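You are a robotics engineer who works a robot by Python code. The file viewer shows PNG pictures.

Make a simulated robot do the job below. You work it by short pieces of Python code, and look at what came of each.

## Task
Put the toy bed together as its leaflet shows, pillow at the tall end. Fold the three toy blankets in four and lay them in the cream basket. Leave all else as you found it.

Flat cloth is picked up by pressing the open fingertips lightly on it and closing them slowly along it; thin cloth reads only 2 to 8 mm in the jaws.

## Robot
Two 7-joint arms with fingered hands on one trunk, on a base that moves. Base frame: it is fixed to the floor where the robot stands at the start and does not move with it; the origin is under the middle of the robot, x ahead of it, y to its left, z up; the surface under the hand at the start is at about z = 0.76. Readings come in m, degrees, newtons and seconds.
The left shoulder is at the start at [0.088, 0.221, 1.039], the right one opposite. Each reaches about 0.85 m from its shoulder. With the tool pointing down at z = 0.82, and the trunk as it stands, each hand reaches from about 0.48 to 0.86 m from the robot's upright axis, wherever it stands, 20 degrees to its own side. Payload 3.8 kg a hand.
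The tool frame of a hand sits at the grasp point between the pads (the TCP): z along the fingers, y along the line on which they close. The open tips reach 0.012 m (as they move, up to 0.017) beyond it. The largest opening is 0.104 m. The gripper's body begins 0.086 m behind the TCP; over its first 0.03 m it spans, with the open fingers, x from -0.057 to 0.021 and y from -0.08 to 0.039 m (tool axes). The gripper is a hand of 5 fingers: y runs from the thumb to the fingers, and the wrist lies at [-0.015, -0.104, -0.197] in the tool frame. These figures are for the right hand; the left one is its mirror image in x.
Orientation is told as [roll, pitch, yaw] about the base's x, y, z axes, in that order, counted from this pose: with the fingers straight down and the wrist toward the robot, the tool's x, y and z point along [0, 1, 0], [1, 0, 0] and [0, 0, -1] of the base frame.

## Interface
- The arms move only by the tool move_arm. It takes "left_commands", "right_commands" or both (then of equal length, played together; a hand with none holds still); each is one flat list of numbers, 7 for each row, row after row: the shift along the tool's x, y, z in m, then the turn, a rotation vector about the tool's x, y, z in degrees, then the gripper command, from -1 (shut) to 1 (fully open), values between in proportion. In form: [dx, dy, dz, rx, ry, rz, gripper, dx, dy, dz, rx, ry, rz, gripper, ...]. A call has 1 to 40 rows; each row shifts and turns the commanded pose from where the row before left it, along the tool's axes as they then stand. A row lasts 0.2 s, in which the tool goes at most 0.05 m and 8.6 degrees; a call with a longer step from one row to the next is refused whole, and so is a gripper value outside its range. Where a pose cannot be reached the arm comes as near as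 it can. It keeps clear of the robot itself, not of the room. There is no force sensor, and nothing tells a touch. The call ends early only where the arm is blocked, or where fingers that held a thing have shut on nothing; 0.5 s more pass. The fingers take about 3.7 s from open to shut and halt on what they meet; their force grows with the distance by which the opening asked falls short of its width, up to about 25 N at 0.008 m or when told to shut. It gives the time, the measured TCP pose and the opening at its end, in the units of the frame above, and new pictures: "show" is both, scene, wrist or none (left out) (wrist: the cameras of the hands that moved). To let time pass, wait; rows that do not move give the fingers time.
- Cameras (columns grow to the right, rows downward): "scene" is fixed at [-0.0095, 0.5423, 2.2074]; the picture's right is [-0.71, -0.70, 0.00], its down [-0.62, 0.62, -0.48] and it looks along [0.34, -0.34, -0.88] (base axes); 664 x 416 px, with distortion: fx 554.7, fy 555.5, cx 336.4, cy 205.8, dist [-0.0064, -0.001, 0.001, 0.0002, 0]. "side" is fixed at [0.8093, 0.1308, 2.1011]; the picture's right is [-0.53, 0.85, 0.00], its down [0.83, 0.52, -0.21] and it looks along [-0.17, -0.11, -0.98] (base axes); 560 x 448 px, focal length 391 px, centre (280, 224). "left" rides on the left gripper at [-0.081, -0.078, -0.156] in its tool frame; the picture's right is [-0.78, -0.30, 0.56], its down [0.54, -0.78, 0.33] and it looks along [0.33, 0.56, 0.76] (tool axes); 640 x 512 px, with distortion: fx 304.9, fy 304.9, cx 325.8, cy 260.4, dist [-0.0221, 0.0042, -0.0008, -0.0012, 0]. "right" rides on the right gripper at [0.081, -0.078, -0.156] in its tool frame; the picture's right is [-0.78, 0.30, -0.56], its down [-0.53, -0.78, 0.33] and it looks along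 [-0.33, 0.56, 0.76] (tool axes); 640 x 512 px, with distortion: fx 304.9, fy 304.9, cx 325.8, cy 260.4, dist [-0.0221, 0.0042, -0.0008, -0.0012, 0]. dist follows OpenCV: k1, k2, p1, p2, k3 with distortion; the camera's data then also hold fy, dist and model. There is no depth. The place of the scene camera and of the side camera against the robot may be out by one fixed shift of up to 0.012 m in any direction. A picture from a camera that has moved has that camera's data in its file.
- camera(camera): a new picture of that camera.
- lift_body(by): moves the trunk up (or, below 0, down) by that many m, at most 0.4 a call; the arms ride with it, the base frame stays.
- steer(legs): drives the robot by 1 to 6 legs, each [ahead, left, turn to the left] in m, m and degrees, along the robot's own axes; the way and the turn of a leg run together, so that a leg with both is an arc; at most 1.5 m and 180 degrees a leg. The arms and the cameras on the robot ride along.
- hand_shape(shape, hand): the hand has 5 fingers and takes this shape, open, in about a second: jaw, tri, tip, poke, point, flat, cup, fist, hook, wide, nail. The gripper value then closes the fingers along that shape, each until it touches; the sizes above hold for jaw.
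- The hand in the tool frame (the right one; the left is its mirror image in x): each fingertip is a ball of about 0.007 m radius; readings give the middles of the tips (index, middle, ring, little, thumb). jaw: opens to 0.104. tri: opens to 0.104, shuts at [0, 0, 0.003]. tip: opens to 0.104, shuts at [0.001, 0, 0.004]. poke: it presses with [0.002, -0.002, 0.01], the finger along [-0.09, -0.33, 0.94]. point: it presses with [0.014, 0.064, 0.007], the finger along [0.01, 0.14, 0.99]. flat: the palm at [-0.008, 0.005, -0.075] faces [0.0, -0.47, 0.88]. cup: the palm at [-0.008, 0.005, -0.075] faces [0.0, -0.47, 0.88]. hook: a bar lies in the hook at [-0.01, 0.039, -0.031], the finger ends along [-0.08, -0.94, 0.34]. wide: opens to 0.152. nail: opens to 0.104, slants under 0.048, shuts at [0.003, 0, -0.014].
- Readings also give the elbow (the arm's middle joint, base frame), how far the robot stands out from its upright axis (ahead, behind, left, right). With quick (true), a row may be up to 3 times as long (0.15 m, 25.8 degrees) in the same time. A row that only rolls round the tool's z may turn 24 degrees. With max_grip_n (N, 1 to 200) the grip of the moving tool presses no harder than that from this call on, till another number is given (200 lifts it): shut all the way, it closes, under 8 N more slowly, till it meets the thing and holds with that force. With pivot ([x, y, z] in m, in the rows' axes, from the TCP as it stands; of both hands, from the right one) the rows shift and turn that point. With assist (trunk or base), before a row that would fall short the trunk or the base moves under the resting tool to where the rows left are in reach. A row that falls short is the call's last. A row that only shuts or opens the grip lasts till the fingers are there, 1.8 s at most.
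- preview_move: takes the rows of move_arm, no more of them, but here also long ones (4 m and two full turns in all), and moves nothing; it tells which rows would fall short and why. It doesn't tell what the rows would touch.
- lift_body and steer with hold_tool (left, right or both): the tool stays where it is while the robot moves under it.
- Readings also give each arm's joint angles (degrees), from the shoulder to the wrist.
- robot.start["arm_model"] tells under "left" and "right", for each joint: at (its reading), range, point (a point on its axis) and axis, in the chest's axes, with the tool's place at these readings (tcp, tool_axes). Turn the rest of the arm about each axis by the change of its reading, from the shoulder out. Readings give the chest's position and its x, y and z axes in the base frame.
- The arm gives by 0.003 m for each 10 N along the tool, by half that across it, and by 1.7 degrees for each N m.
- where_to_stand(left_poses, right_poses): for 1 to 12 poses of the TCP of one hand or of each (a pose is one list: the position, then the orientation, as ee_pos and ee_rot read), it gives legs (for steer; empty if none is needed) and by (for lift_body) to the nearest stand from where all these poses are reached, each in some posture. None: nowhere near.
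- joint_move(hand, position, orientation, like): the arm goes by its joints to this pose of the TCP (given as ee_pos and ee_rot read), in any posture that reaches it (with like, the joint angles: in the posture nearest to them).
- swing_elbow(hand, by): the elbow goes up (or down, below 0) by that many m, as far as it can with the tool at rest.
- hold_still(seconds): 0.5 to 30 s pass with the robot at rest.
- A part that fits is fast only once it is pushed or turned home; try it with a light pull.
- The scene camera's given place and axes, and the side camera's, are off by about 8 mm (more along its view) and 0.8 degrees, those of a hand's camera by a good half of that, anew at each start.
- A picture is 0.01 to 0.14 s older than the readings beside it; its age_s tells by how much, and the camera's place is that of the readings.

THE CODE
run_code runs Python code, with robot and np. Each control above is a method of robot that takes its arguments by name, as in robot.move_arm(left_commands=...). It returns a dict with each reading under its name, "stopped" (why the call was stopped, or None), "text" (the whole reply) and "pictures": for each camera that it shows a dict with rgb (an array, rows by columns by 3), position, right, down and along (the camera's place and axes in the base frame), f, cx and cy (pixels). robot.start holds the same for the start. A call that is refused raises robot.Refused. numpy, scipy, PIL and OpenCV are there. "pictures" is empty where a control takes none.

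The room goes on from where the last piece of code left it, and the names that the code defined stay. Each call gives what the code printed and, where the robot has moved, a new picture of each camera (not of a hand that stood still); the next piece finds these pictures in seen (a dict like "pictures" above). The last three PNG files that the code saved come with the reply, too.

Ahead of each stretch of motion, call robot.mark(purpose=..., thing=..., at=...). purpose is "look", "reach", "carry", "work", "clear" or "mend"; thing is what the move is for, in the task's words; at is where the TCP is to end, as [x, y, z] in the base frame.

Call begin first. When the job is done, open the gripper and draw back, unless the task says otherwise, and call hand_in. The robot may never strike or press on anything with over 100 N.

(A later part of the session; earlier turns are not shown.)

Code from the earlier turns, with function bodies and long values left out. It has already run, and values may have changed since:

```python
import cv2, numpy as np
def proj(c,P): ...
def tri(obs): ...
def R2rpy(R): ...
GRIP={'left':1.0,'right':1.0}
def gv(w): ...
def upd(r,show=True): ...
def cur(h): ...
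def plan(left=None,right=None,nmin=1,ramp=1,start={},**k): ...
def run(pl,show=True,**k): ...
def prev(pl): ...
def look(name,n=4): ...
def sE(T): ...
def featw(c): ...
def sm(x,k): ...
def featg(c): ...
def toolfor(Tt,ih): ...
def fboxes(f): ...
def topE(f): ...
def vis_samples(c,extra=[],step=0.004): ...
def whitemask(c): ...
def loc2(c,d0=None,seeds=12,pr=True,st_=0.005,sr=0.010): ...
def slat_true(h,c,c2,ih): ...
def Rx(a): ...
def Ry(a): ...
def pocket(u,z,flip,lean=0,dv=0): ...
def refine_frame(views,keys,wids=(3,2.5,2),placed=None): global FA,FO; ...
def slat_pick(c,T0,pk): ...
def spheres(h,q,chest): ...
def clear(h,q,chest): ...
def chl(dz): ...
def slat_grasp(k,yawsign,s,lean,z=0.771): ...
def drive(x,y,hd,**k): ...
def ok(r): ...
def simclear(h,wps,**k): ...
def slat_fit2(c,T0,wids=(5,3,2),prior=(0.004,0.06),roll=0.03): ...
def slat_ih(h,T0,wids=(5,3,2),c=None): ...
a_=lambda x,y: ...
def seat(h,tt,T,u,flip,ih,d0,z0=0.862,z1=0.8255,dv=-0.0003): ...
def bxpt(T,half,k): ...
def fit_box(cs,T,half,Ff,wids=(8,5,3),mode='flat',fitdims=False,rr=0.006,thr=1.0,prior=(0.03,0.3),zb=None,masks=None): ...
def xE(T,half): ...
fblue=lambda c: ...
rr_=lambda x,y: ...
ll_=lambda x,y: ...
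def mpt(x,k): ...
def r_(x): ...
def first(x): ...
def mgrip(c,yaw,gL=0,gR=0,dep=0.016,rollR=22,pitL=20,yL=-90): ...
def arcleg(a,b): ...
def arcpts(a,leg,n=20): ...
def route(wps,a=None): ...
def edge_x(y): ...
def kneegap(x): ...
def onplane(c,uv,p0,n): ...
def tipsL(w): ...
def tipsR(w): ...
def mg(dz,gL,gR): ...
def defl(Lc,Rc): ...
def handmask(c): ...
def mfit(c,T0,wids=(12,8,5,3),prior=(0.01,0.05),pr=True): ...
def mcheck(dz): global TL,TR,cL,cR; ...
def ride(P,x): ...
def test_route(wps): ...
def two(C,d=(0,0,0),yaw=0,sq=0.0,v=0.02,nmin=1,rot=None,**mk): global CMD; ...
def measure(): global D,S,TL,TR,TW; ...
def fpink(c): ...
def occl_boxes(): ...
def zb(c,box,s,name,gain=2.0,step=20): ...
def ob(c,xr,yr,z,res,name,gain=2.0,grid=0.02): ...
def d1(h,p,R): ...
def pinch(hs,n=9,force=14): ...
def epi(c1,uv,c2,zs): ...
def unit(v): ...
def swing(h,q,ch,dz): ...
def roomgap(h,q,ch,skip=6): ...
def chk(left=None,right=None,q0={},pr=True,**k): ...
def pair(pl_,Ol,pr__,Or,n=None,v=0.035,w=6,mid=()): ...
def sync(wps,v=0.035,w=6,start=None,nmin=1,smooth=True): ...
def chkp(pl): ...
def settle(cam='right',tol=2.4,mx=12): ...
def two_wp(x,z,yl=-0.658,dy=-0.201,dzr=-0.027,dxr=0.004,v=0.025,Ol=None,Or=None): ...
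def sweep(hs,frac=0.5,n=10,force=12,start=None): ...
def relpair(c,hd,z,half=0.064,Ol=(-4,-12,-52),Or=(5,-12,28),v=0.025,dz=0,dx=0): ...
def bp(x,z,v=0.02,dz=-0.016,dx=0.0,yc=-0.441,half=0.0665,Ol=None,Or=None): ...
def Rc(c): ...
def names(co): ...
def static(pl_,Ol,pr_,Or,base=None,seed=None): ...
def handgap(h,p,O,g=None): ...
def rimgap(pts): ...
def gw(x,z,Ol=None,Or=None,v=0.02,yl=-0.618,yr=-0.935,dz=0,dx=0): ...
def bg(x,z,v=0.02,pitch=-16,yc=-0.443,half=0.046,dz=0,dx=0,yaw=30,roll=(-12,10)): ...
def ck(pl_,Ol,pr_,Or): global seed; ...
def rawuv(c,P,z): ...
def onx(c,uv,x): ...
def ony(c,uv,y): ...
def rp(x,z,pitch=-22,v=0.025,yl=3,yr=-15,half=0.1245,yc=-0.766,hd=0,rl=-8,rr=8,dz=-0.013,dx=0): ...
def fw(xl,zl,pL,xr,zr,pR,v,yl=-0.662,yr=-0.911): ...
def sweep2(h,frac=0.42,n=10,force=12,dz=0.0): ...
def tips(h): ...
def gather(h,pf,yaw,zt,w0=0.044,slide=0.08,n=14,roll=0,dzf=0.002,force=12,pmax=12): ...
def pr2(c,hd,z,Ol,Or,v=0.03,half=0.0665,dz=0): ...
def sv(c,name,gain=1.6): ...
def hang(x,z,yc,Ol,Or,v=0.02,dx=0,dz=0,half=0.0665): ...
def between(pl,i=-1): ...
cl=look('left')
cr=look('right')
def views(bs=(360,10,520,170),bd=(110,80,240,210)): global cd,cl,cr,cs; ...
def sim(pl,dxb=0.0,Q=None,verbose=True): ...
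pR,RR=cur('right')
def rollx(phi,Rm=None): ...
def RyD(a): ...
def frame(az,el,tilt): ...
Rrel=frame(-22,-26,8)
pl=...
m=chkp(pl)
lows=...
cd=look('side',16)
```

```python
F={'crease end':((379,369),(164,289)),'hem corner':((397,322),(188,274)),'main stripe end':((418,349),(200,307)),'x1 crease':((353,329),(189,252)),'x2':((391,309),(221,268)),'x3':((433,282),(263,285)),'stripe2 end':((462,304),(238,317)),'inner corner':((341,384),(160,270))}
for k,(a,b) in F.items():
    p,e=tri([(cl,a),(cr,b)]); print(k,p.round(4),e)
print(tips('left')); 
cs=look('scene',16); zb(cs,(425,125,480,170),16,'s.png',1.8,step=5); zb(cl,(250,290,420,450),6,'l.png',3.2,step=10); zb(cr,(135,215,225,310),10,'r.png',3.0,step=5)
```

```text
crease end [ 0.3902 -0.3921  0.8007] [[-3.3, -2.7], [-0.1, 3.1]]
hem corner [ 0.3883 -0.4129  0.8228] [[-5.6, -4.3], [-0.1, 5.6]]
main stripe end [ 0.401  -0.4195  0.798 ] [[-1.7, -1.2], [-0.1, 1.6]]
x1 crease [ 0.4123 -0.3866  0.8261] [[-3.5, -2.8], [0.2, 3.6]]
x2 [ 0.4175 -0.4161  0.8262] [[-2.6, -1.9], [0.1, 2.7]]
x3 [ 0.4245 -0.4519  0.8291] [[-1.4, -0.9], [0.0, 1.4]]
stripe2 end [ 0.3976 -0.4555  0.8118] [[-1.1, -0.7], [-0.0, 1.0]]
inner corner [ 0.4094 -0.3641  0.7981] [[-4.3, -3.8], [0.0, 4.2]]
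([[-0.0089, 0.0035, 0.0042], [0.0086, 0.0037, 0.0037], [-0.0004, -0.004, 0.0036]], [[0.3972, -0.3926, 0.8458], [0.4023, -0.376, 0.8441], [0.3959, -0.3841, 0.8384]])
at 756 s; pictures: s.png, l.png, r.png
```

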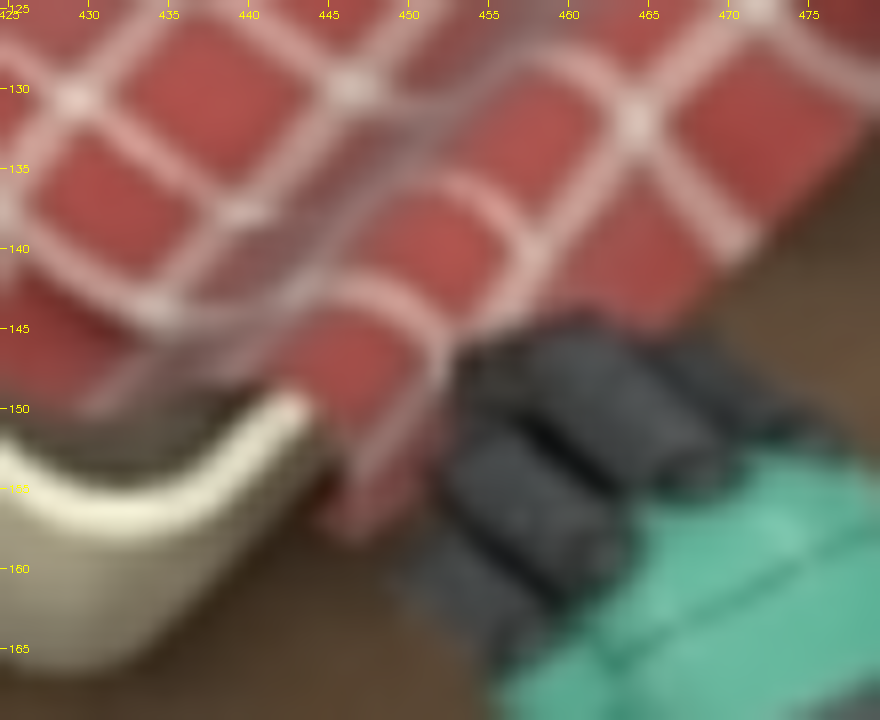

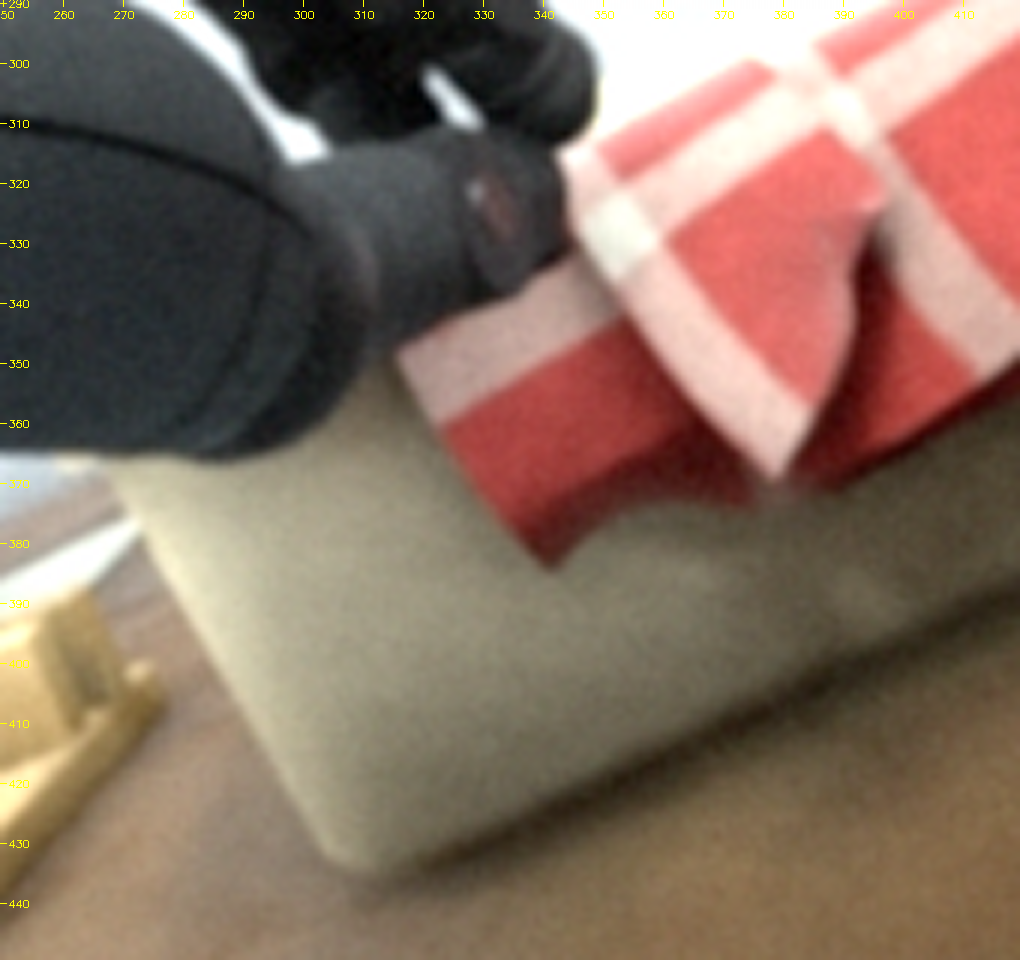

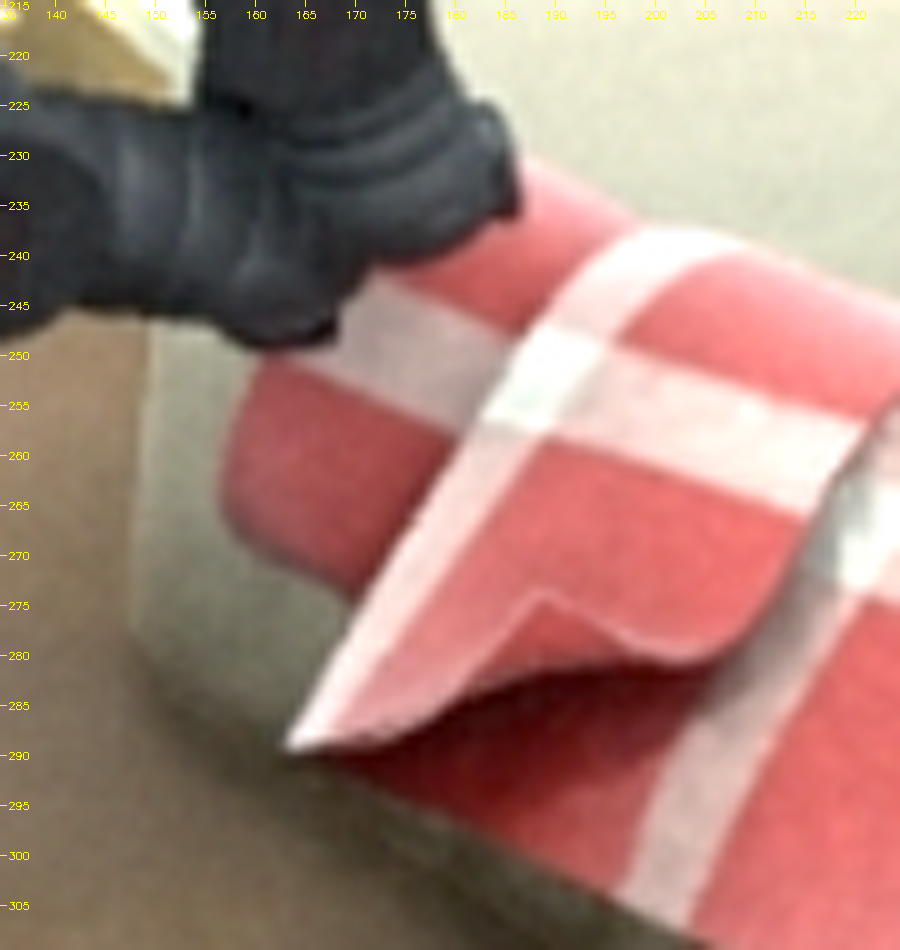

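```python
T=np.array(tips('left')[1]); print(proj(cl,T).round(1),proj(cr,T).round(1))
print([np.linalg.norm(T[2]-c['position']).round(3) for c in (cl,cr)],cl['position'].round(3),cr['position'].round(3))
import cv2
def overlay(c,box,s,name,gain,pts,rad=0.007):
    zb(c,box,s,name,gain,step=10); im=cv2.imread(name)
    for p in pts:
        u,v=proj(c,p)[0]; rr=rad*c['f']/((np.array(p)-c['position'])@c['along'])
        cv2.circle(im,(int((u-box[0]+0.5)*s),int((v-box[1]+0.5)*s)),int(rr*s),(0,255,255),1)
    cv2.imwrite(name,im)
overlay(cr,(130,200,230,310),9,'r.png',3.2,T); overlay(cl,(290,270,420,390),7,'l.png',3.2,T)
```

```text
[[344.3 296.4]
 [322.6 309.4]
 [337.  313. ]] [[185.  237.6]
 [174.6 230.3]
 [173.3 242.1]]
[np.float64(0.193), np.float64(0.255)] [ 0.203 -0.401  0.848] [ 0.23  -0.554  0.931]
at 756 s; pictures: r.png, l.png
```

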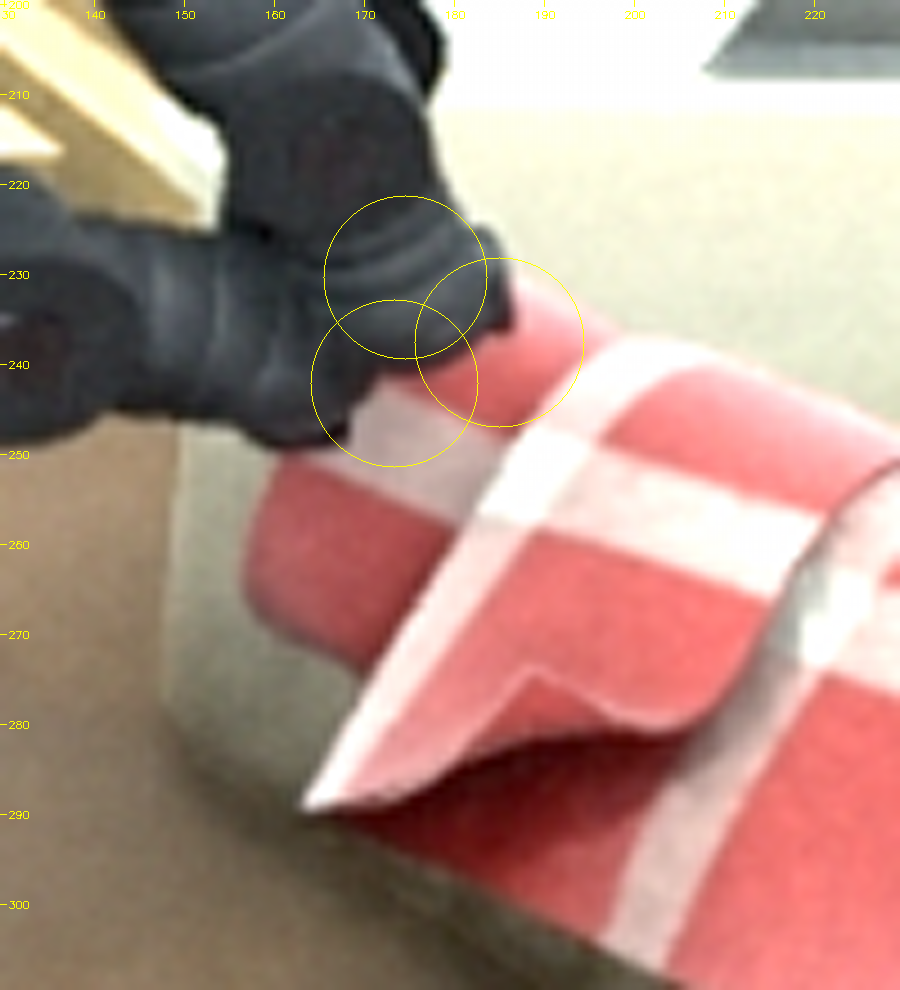

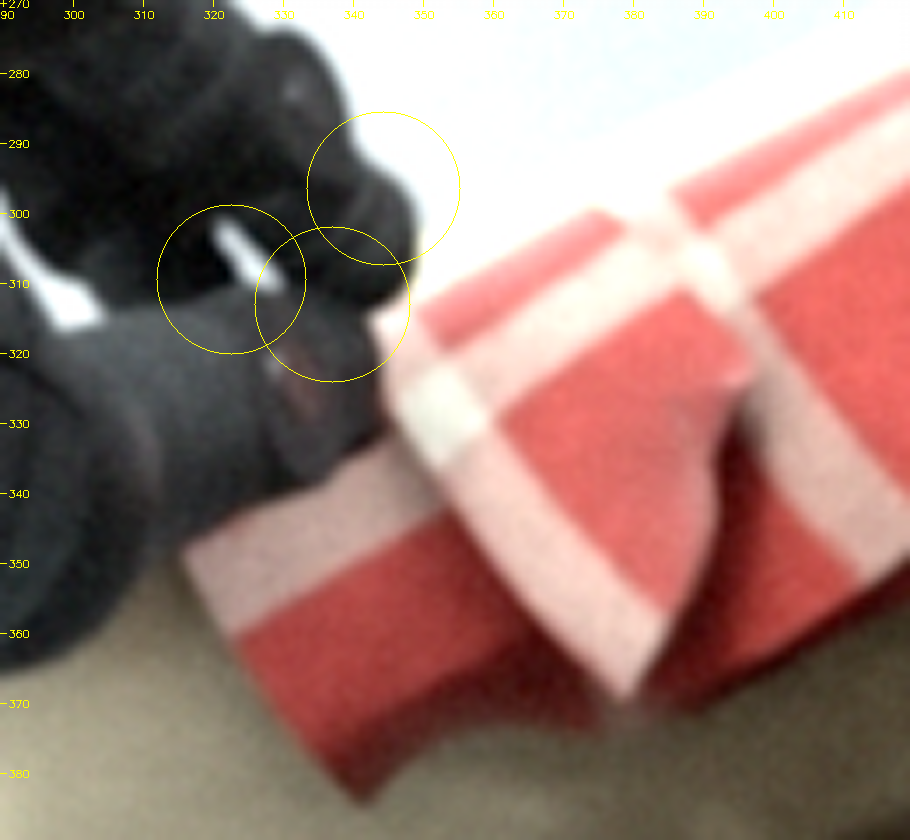

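```python
oL=np.array([5,-6.]); oR=np.array([9,4.])
def t2(a,b): 
    p,e=tri([(cl,np.array(a)+oL),(cr,np.array(b)+oR)]); return p.round(4),e
F['hem corner']=((396,323),(188,274)); F['hem mid end']=((391,345),(178,285)); F['hem side edge']=((394,316),(206,279)); F['inner stripe left']=((318,354),(160,246))
for k,(a,b) in F.items(): print(k,t2(a,b))
print('wall bottom corner',t2((309,434),(150,282)))
pT=np.array(tips('left')[1]); print(pT)
```

```text
crease end (array([ 0.3946, -0.3969,  0.8003]), [[-1.3, -1.0], [-0.0, 1.2]])
hem corner (array([ 0.3926, -0.4173,  0.8225]), [[-3.6, -2.6], [0.0, 3.5]])
main stripe end (array([ 0.4049, -0.425 ,  0.7979]), [[0.2, 0.1], [0.0, -0.2]])
x1 crease (array([ 0.4165, -0.3919,  0.8263]), [[-1.5, -1.2], [0.1, 1.6]])
x2 (array([ 0.4212, -0.422 ,  0.8267]), [[-0.7, -0.5], [0.0, 0.7]])
x3 (array([ 0.4273, -0.4584,  0.83  ]), [[0.4, 0.2], [-0.0, -0.4]])
stripe2 end (array([ 0.4004, -0.4614,  0.8123]), [[0.7, 0.4], [0.0, -0.7]])
inner corner (array([ 0.4149, -0.3686,  0.7973]), [[-2.3, -2.0], [0.1, 2.2]])
hem mid end (array([ 0.3939, -0.4095,  0.8105]), [[-1.7, -1.2], [-0.0, 1.6]])
hem side edge (array([ 0.4069, -0.4213,  0.8216]), [[1.6, 1.1], [-0.1, -1.7]])
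inner stripe left (array([ 0.413 , -0.3639,  0.8203]), [[-0.1, -0.1], [0.0, 0.1]])
wall bottom corner (array([ 0.4449, -0.3276,  0.7616]), [[2.6, 2.1], [-0.1, -2.5]])
[[ 0.3972 -0.3926  0.8458]
 [ 0.4023 -0.376   0.8441]
 [ 0.3959 -0.3841  0.8384]]
at 756 s; pictures: none, as the robot has not moved
```

```python
Rh=frame(-18,-20,30); Ph=np.array([0.402,-0.416,0.820]); d=Rh[:,2]
pl=plan(left=[(np.array([0.372,-0.392,0.840]),frame(-20,-23,20),gv(0.015),0.012),(Ph-0.032*d+np.array([0,0,-0.004]),Rh,gv(0.025),0.012),(Ph,Rh,gv(0.025),0.008)])
pr=cur('right'); pl2={'left':pl['left'],'right':[(pr[0],pr[1],-1)]*len(pl['left'])}; m=chkp(pl2); prev(pl)
print(np.round([np.r_[p,g] for p,Rm,g in pl['left']],3))
```

```text
9 rows; gaps L,R,between, -err [ 0.136  0.064  0.067 -0.   ] {'left': ([37.0, 33.0, -68.0, 117.0, -71.0, -68.0, 121.0], [0.05, -0.09, 0.81]), 'right': ([47.0, 69.0, -55.0, 132.0, -8.0, -24.0, 91.0], [0.05, -0.93, 0.95])}
hand distance [0.1024 0.1321 0.1024]
9 rows: ['every row is in reach']
[[ 0.395 -0.383  0.844 -0.712]
 [ 0.39  -0.385  0.843 -0.712]
 [ 0.379 -0.389  0.841 -0.712]
 [ 0.373 -0.395  0.837 -0.519]
 [ 0.373 -0.403  0.83  -0.519]
 [ 0.378 -0.408  0.826 -0.519]
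 [ 0.384 -0.41   0.824 -0.519]
 [ 0.391 -0.413  0.823 -0.519]
 [ 0.398 -0.415  0.821 -0.519]
 [ 0.402 -0.416  0.82  -0.519]]
at 756 s; pictures: scene, side
```

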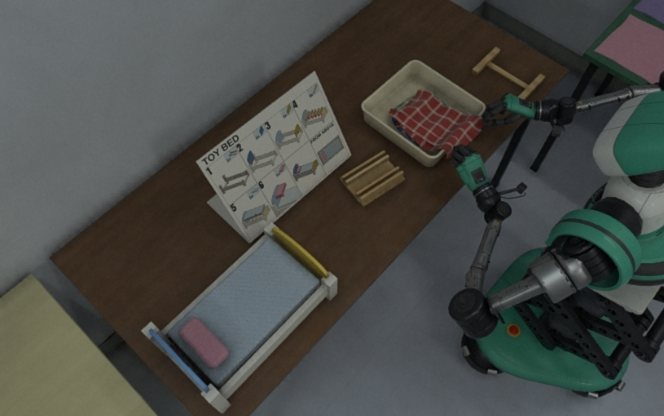

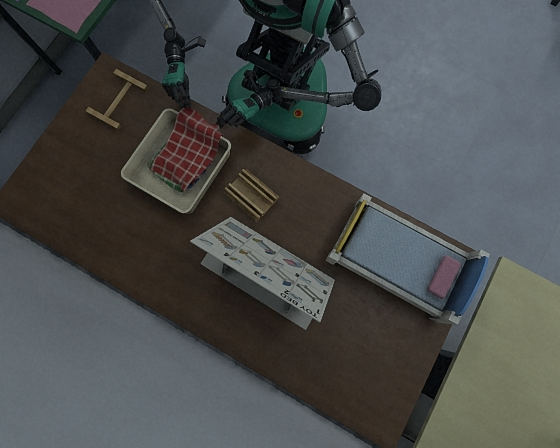

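```python
pl=plan(left=[(np.array([0.371,-0.392,0.840]),frame(-19,-23,20),gv(0.025),0.009),(Ph-0.034*d+np.array([0,-0.001,-0.005]),Rh,gv(0.025),0.008),(Ph,Rh,gv(0.025),0.007)])
robot.mark(purpose='mend',thing='red toy blanket, corner of the hem',at=Ph.tolist())
run(pl); settle('right'); cl=look('left'); cr=look('right'); T=np.array(tips('left')[1]); print(T)
zb(cr,(130,210,290,350),6.5,'r.png',3.0,step=10); zb(cl,(270,240,440,390),6,'l.png',3.0,step=10)
```

```text
t 758.5 stopped: None base [-0.1309, -0.4525, 2.1] chest [-0.0837, -0.4493, 1.053]
  left [0.4019, -0.4163, 0.8201] [-54.0, -54.5, 41.3] w 0.0263 q [43.3, 35.1, -74.8, 116.9, -67.6, -72.9, 122.8] elb [0.067, -0.0781, 0.82]
  right [0.3942, -0.5149, 0.8456] [21.9, -40.0, 19.3] w 0.0025 q [49.0, 69.9, -56.4, 132.6, -8.8, -24.0, 91.9] elb [0.054, -0.931, 0.9479]
   ["left joints allow a turn about the tool's z of: [160.0, -120.0]"]
settle 0 0
[[ 0.4129 -0.4174  0.8395]
 [ 0.4152 -0.4022  0.8311]
 [ 0.3951 -0.4247  0.8023]]
at 759 s; pictures: scene, left, side, r.png, l.png
```

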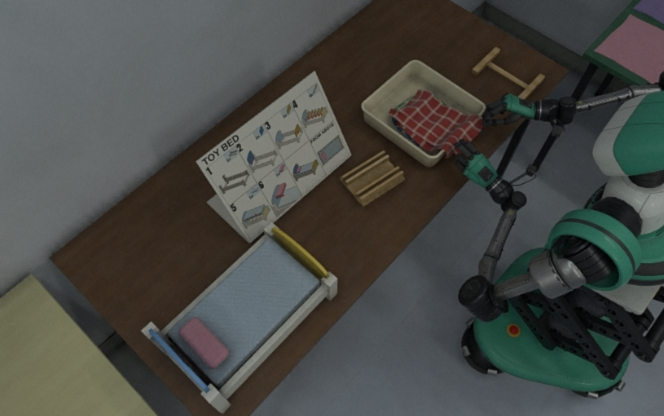

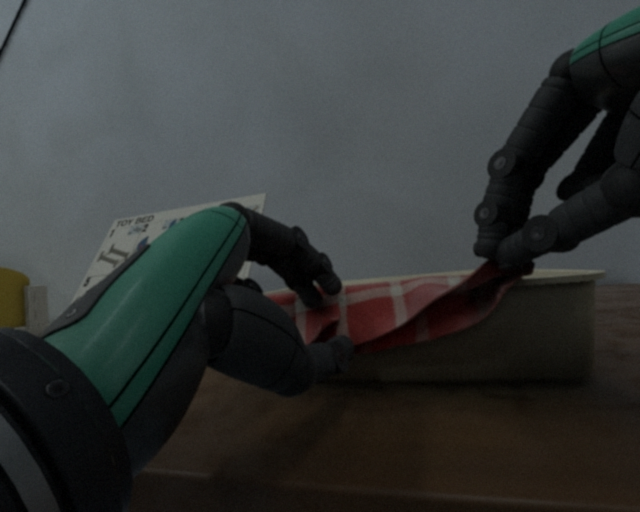

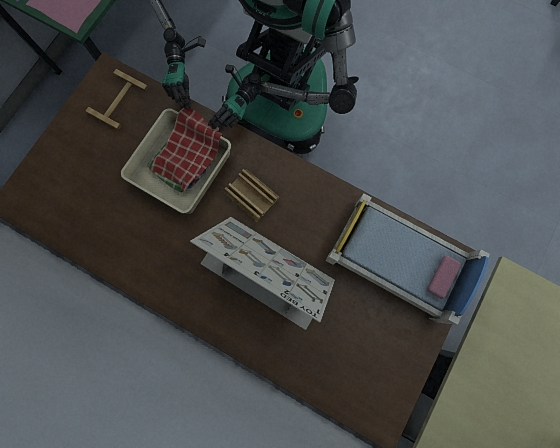

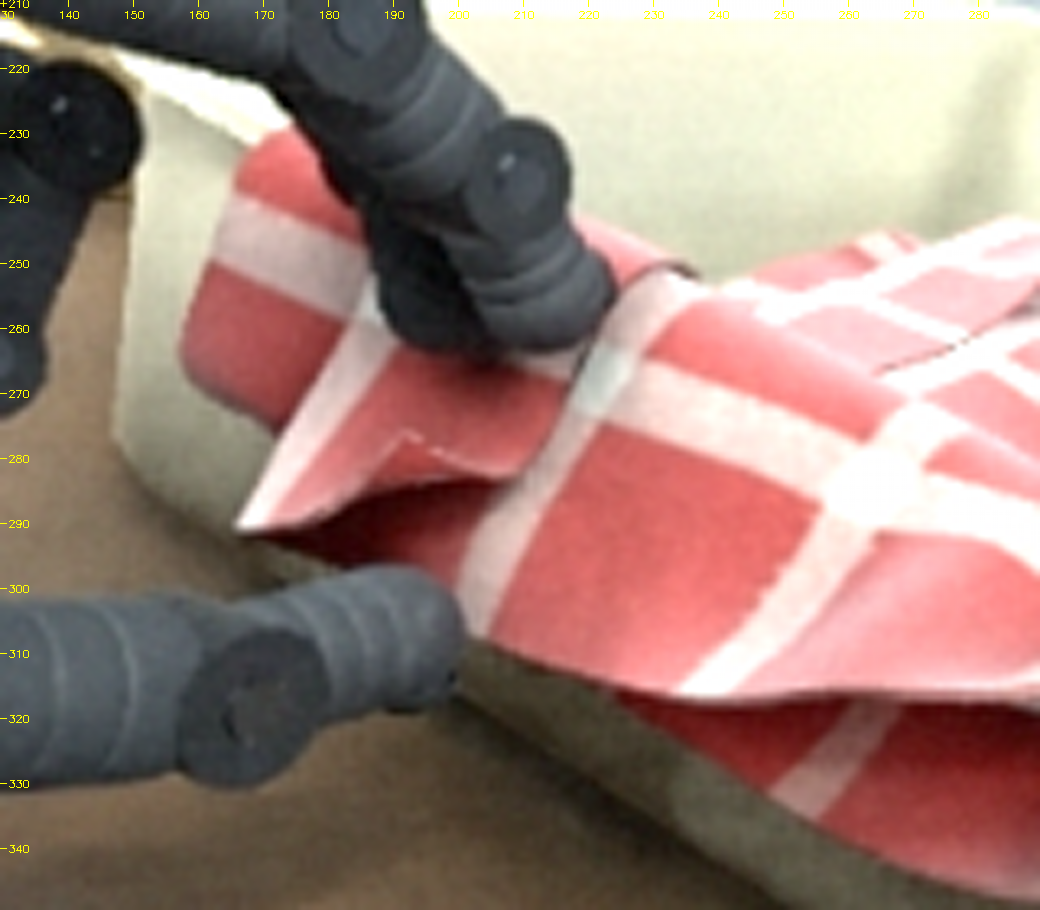

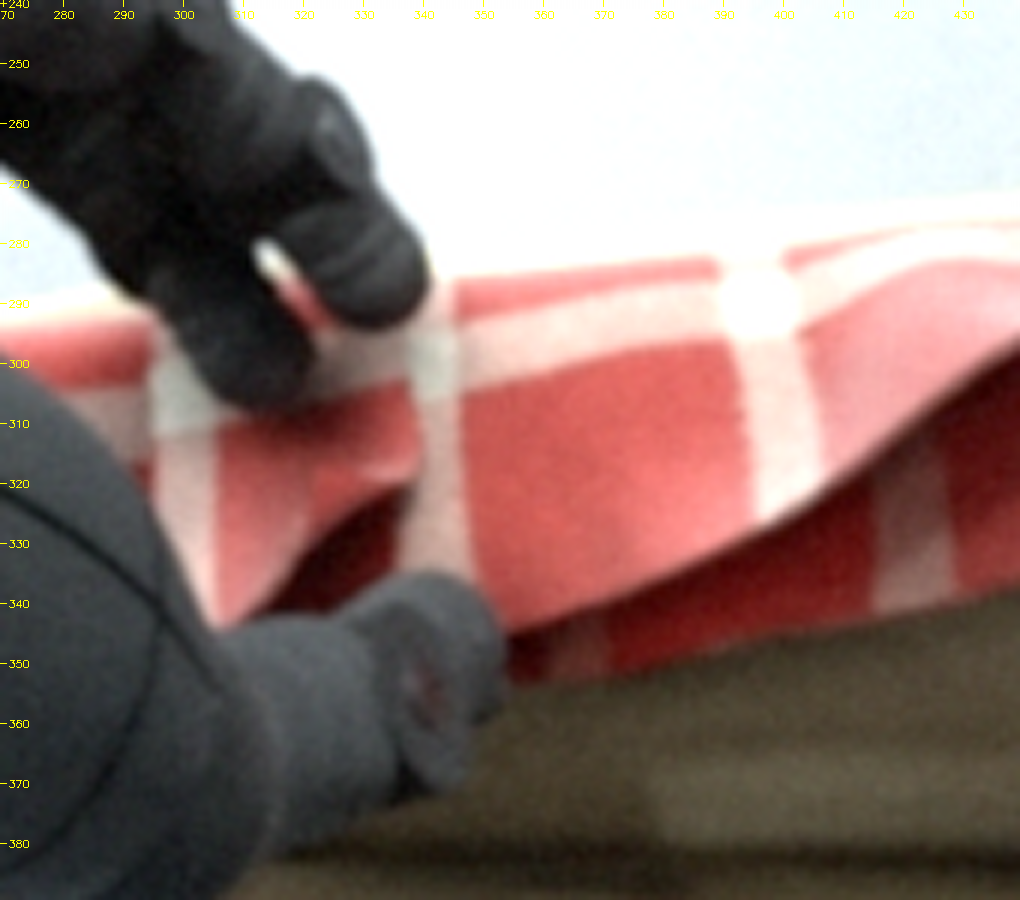

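```python
p0,R0_=cur('left'); dv=R0_.T@np.array([0.0035,0.003,0.002])
rows=[]
for g_,f in ((gv(0.018),0.25),(gv(0.012),0.35),(-1,0.4),(-1,0),(-1,0)): rows+=list(dv*f)+[0,0,0,g_]
robot.mark(purpose='mend',thing='red toy blanket, corner of the hem',at=(p0+[0.0035,0.003,0.002]).tolist())
r=robot.move_arm(left_commands=[float(a) for a in rows]); GRIP['left']=-1; upd(r)
settle('right'); cl=look('left'); cr=look('right'); print(tips('left'))
zb(cr,(130,210,290,350),6.5,'r.png',3.0,step=10); zb(cl,(270,240,440,390),6,'l.png',3.0,step=10)
```

```text
t 760.1 stopped: None base [-0.1309, -0.4525, 2.1] chest [-0.0837, -0.4492, 1.053]
  left [0.4056, -0.4131, 0.8224] [-54.0, -54.5, 41.3] w 0.0 q [43.5, 35.5, -74.3, 117.0, -67.0, -72.4, 122.9] elb [0.0679, -0.076, 0.8219]
  right [0.3941, -0.5148, 0.8456] [21.9, -40.0, 19.3] w 0.0025 q [49.0, 69.9, -56.4, 132.6, -8.8, -24.0, 91.9] elb [0.054, -0.931, 0.9479]
   ["left joints allow a turn about the tool's z of: [160.0, -130.0]"]
settle 4 0
([[-0.0094, 0.0036, 0.0036], [0.0089, 0.0046, 0.004], [-0.0011, -0.0097, 0.0027]], [[0.4094, -0.421, 0.8285], [0.4121, -0.4047, 0.8206], [0.4037, -0.4186, 0.8141]])
at 760 s; pictures: scene, left, side, r.png, l.png
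```

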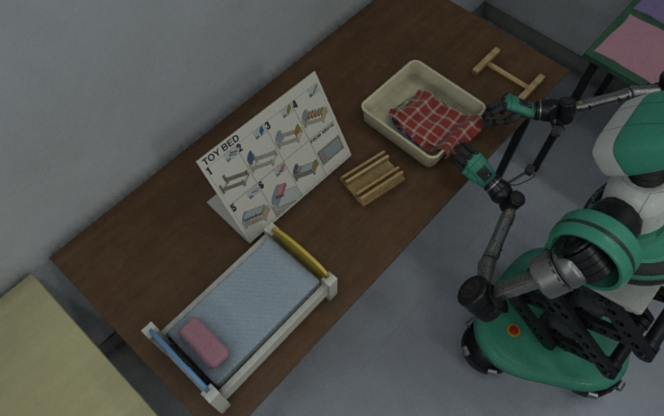

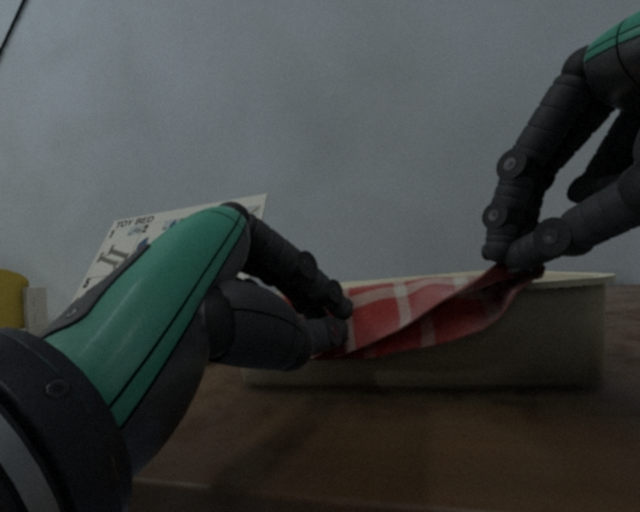

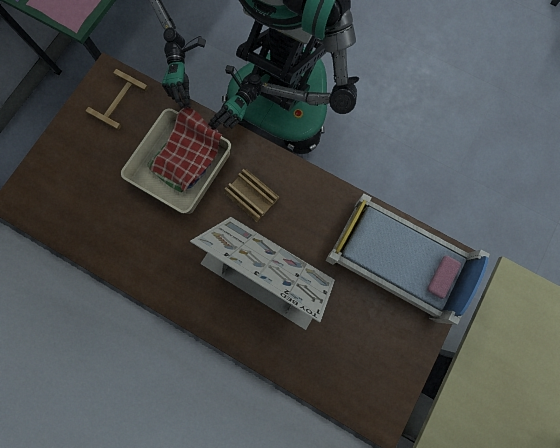

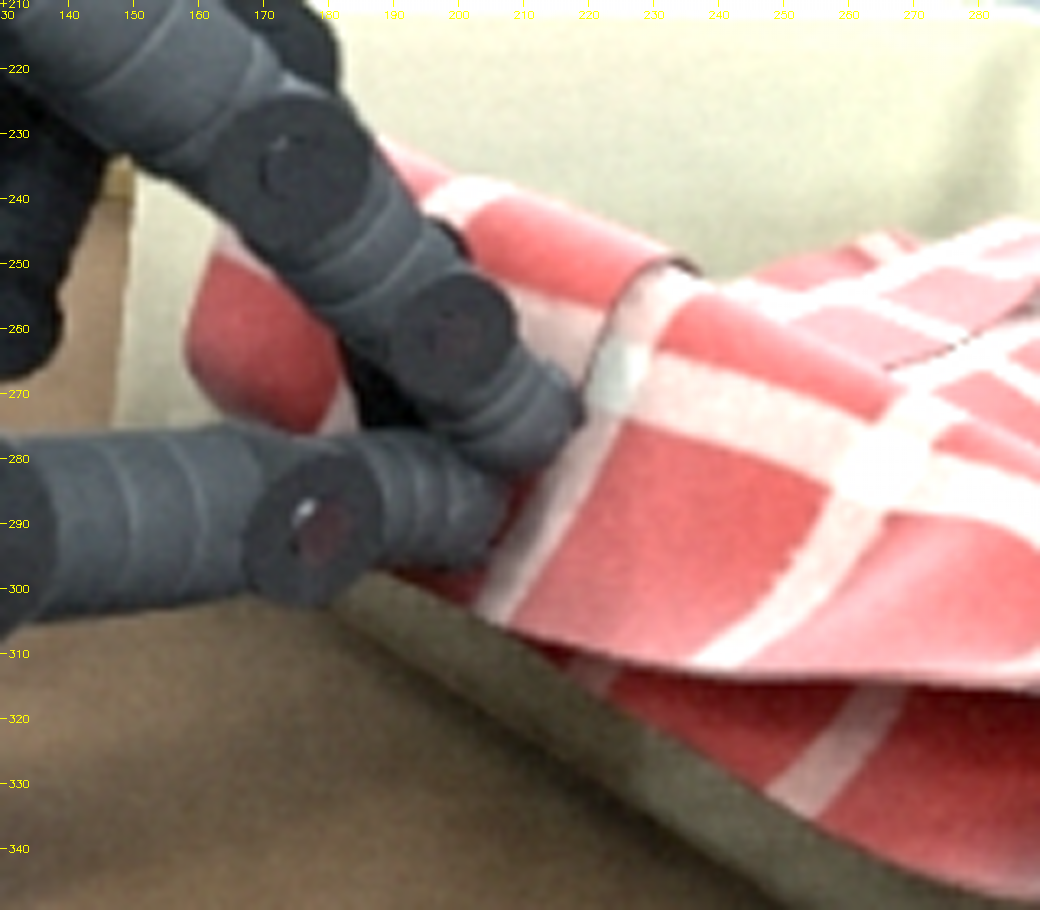

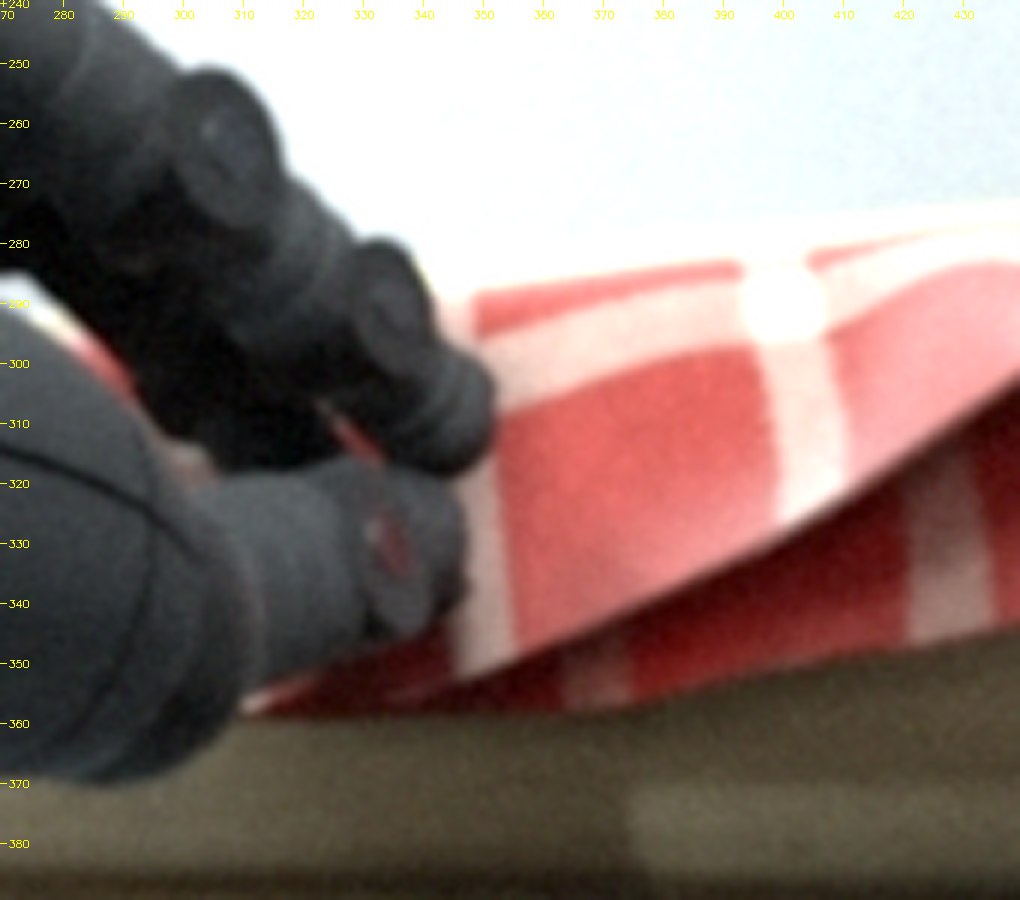

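```python
pl=plan(left=[(np.array([0.390,-0.411,0.852]),frame(-18,-20,40),-1,0.008),(np.array([0.386,-0.390,0.880]),frame(-20,-20,55),-1,0.008),(np.array([0.388,-0.368,0.878]),frame(-22,-20,65),-1,0.007)],w=5)
pr=cur('right'); pl2={'left':pl['left'],'right':[(pr[0],pr[1],-1)]*len(pl['left'])}; m=chkp(pl2); prev(pl)
if m[3]>-0.002 and m[2]>0.04:
    robot.mark(purpose='mend',thing='red toy blanket, turning the hem open',at=[0.388,-0.368,0.878])
    run(pl); views(bs=(380,70,510,190),bd=(140,85,260,205))
```

```text
13 rows; gaps L,R,between, -err [ 0.136  0.064  0.042 -0.   ] {'left': ([22.0, 26.0, -48.0, 133.0, -55.0, -72.0, 121.0], [-0.01, -0.12, 0.77]), 'right': ([47.0, 69.0, -54.0, 133.0, -8.0, -24.0, 90.0], [0.05, -0.93, 0.94])}
hand distance [0.1031 0.1505 0.1505]
13 rows: ['every row is in reach']
t 763.5 stopped: None base [-0.1309, -0.4525, 2.1] chest [-0.0836, -0.4489, 1.0527]
  left [0.3879, -0.3677, 0.8776] [-68.2, -23.3, 58.8] w 0.0 q [36.8, 35.4, -60.3, 133.3, -48.0, -83.5, 130.1] elb [0.0471, -0.075, 0.8118]
  right [0.3941, -0.5148, 0.8457] [21.9, -40.0, 19.3] w 0.0025 q [49.1, 69.9, -56.4, 132.7, -8.7, -24.0, 91.9] elb [0.054, -0.931, 0.9479]
   ["left joints allow a turn about the tool's z of: [140.0, -100.0]"]
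settle 0 0
at 764 s; pictures: scene, left, side, w.png, s.png, d.png
```

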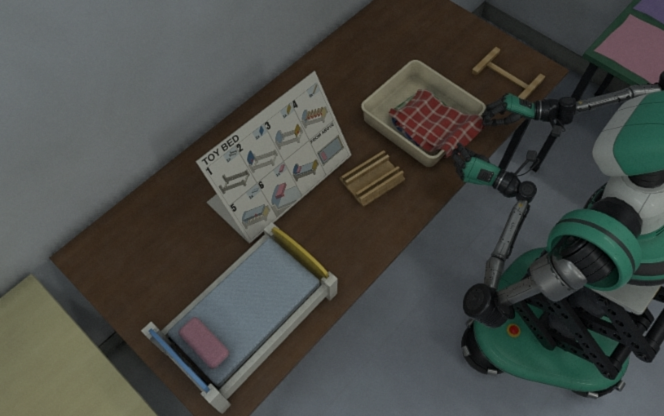

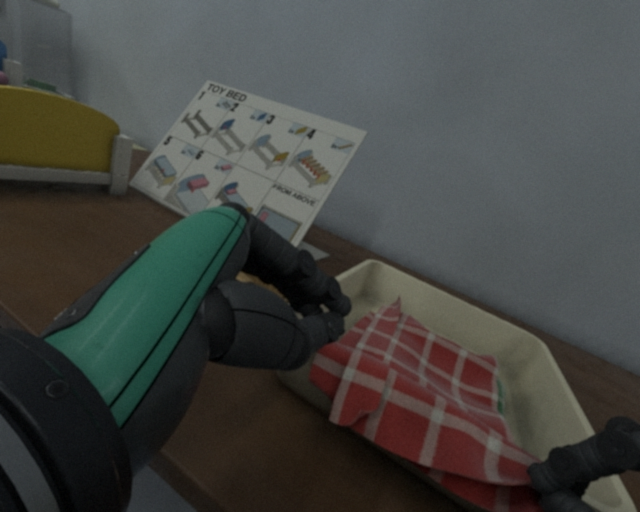

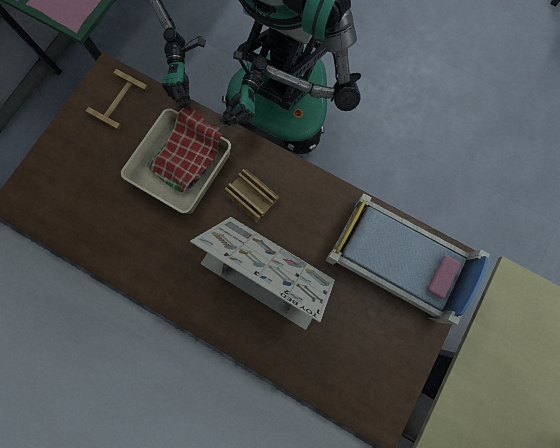

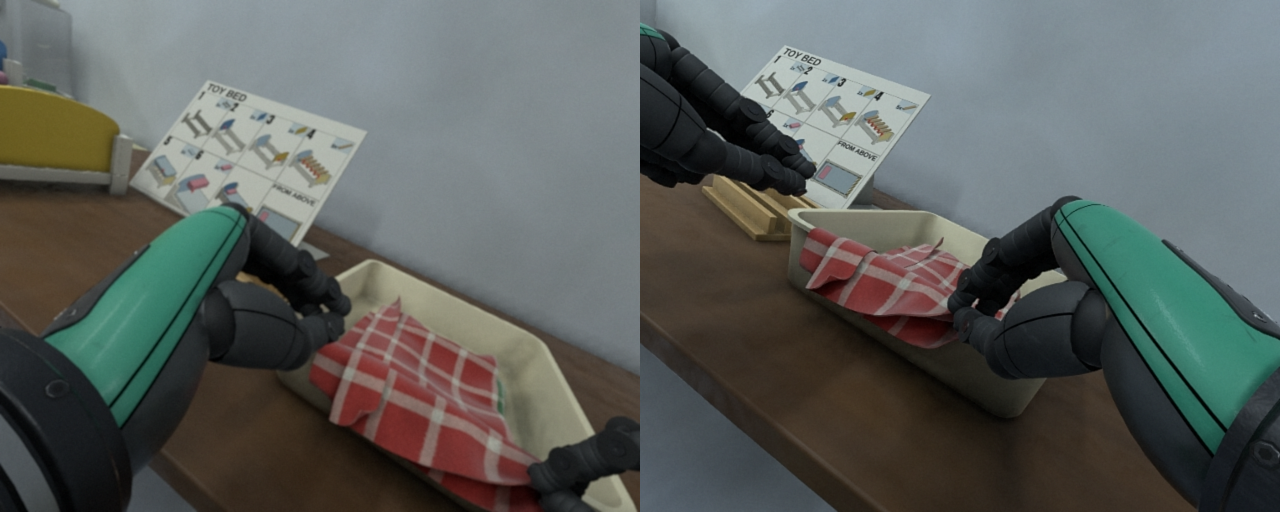

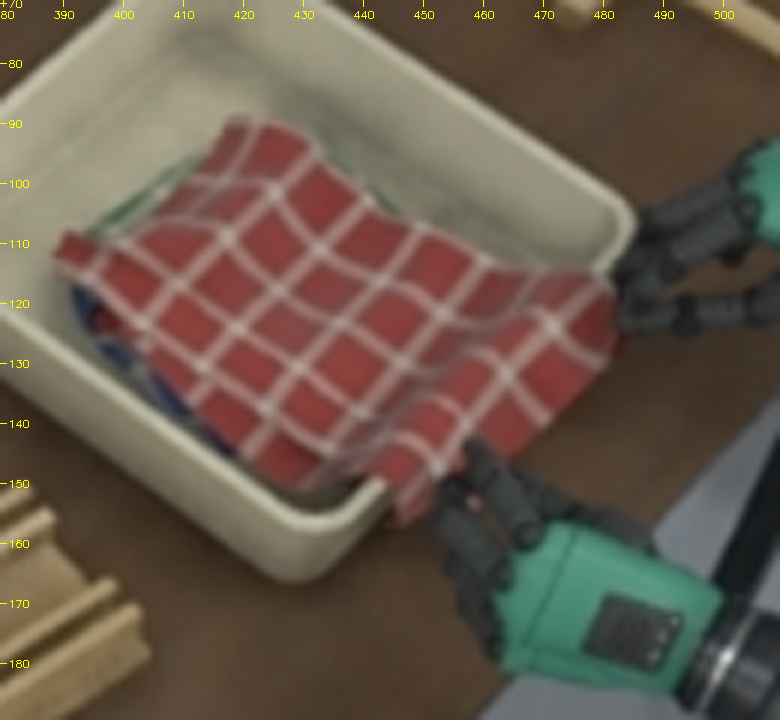

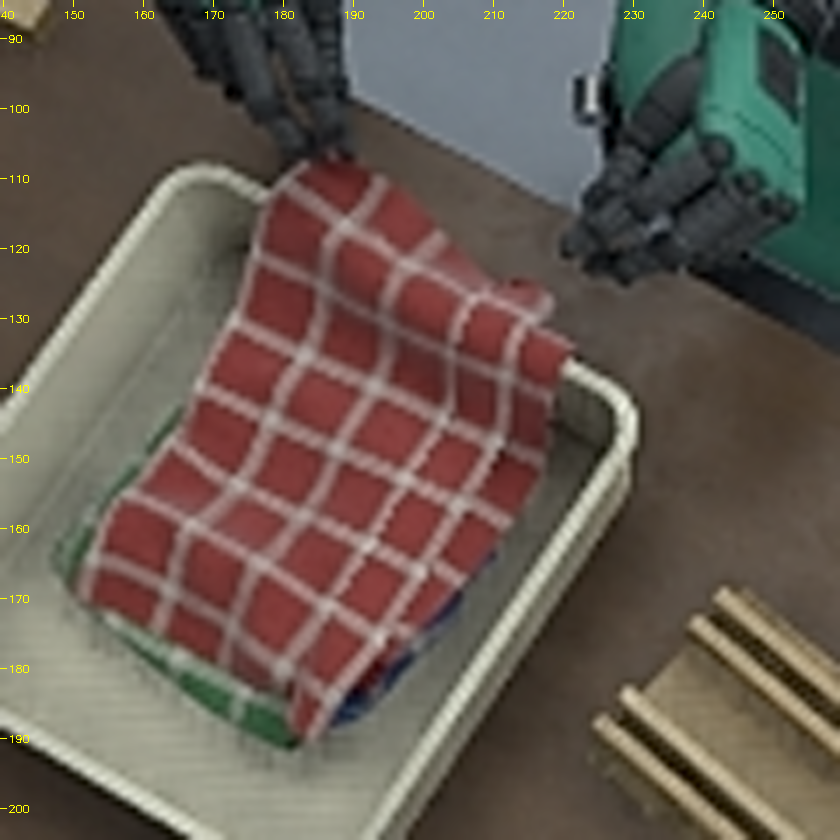

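```python
zb(cr,(135,205,275,325),7,'r.png',3.0,step=10); zb(cl,(300,330,440,460),7,'l.png',2.6,step=10); print(tips('left'))
```

```text
([[-0.0094, 0.0036, 0.0036], [0.0088, 0.0031, 0.0024], [-0.0002, -0.0042, 0.002]], [[0.3939, -0.3709, 0.8858], [0.3903, -0.3617, 0.8705], [0.3877, -0.3718, 0.8754]])
at 764 s; pictures: r.png, l.png
```

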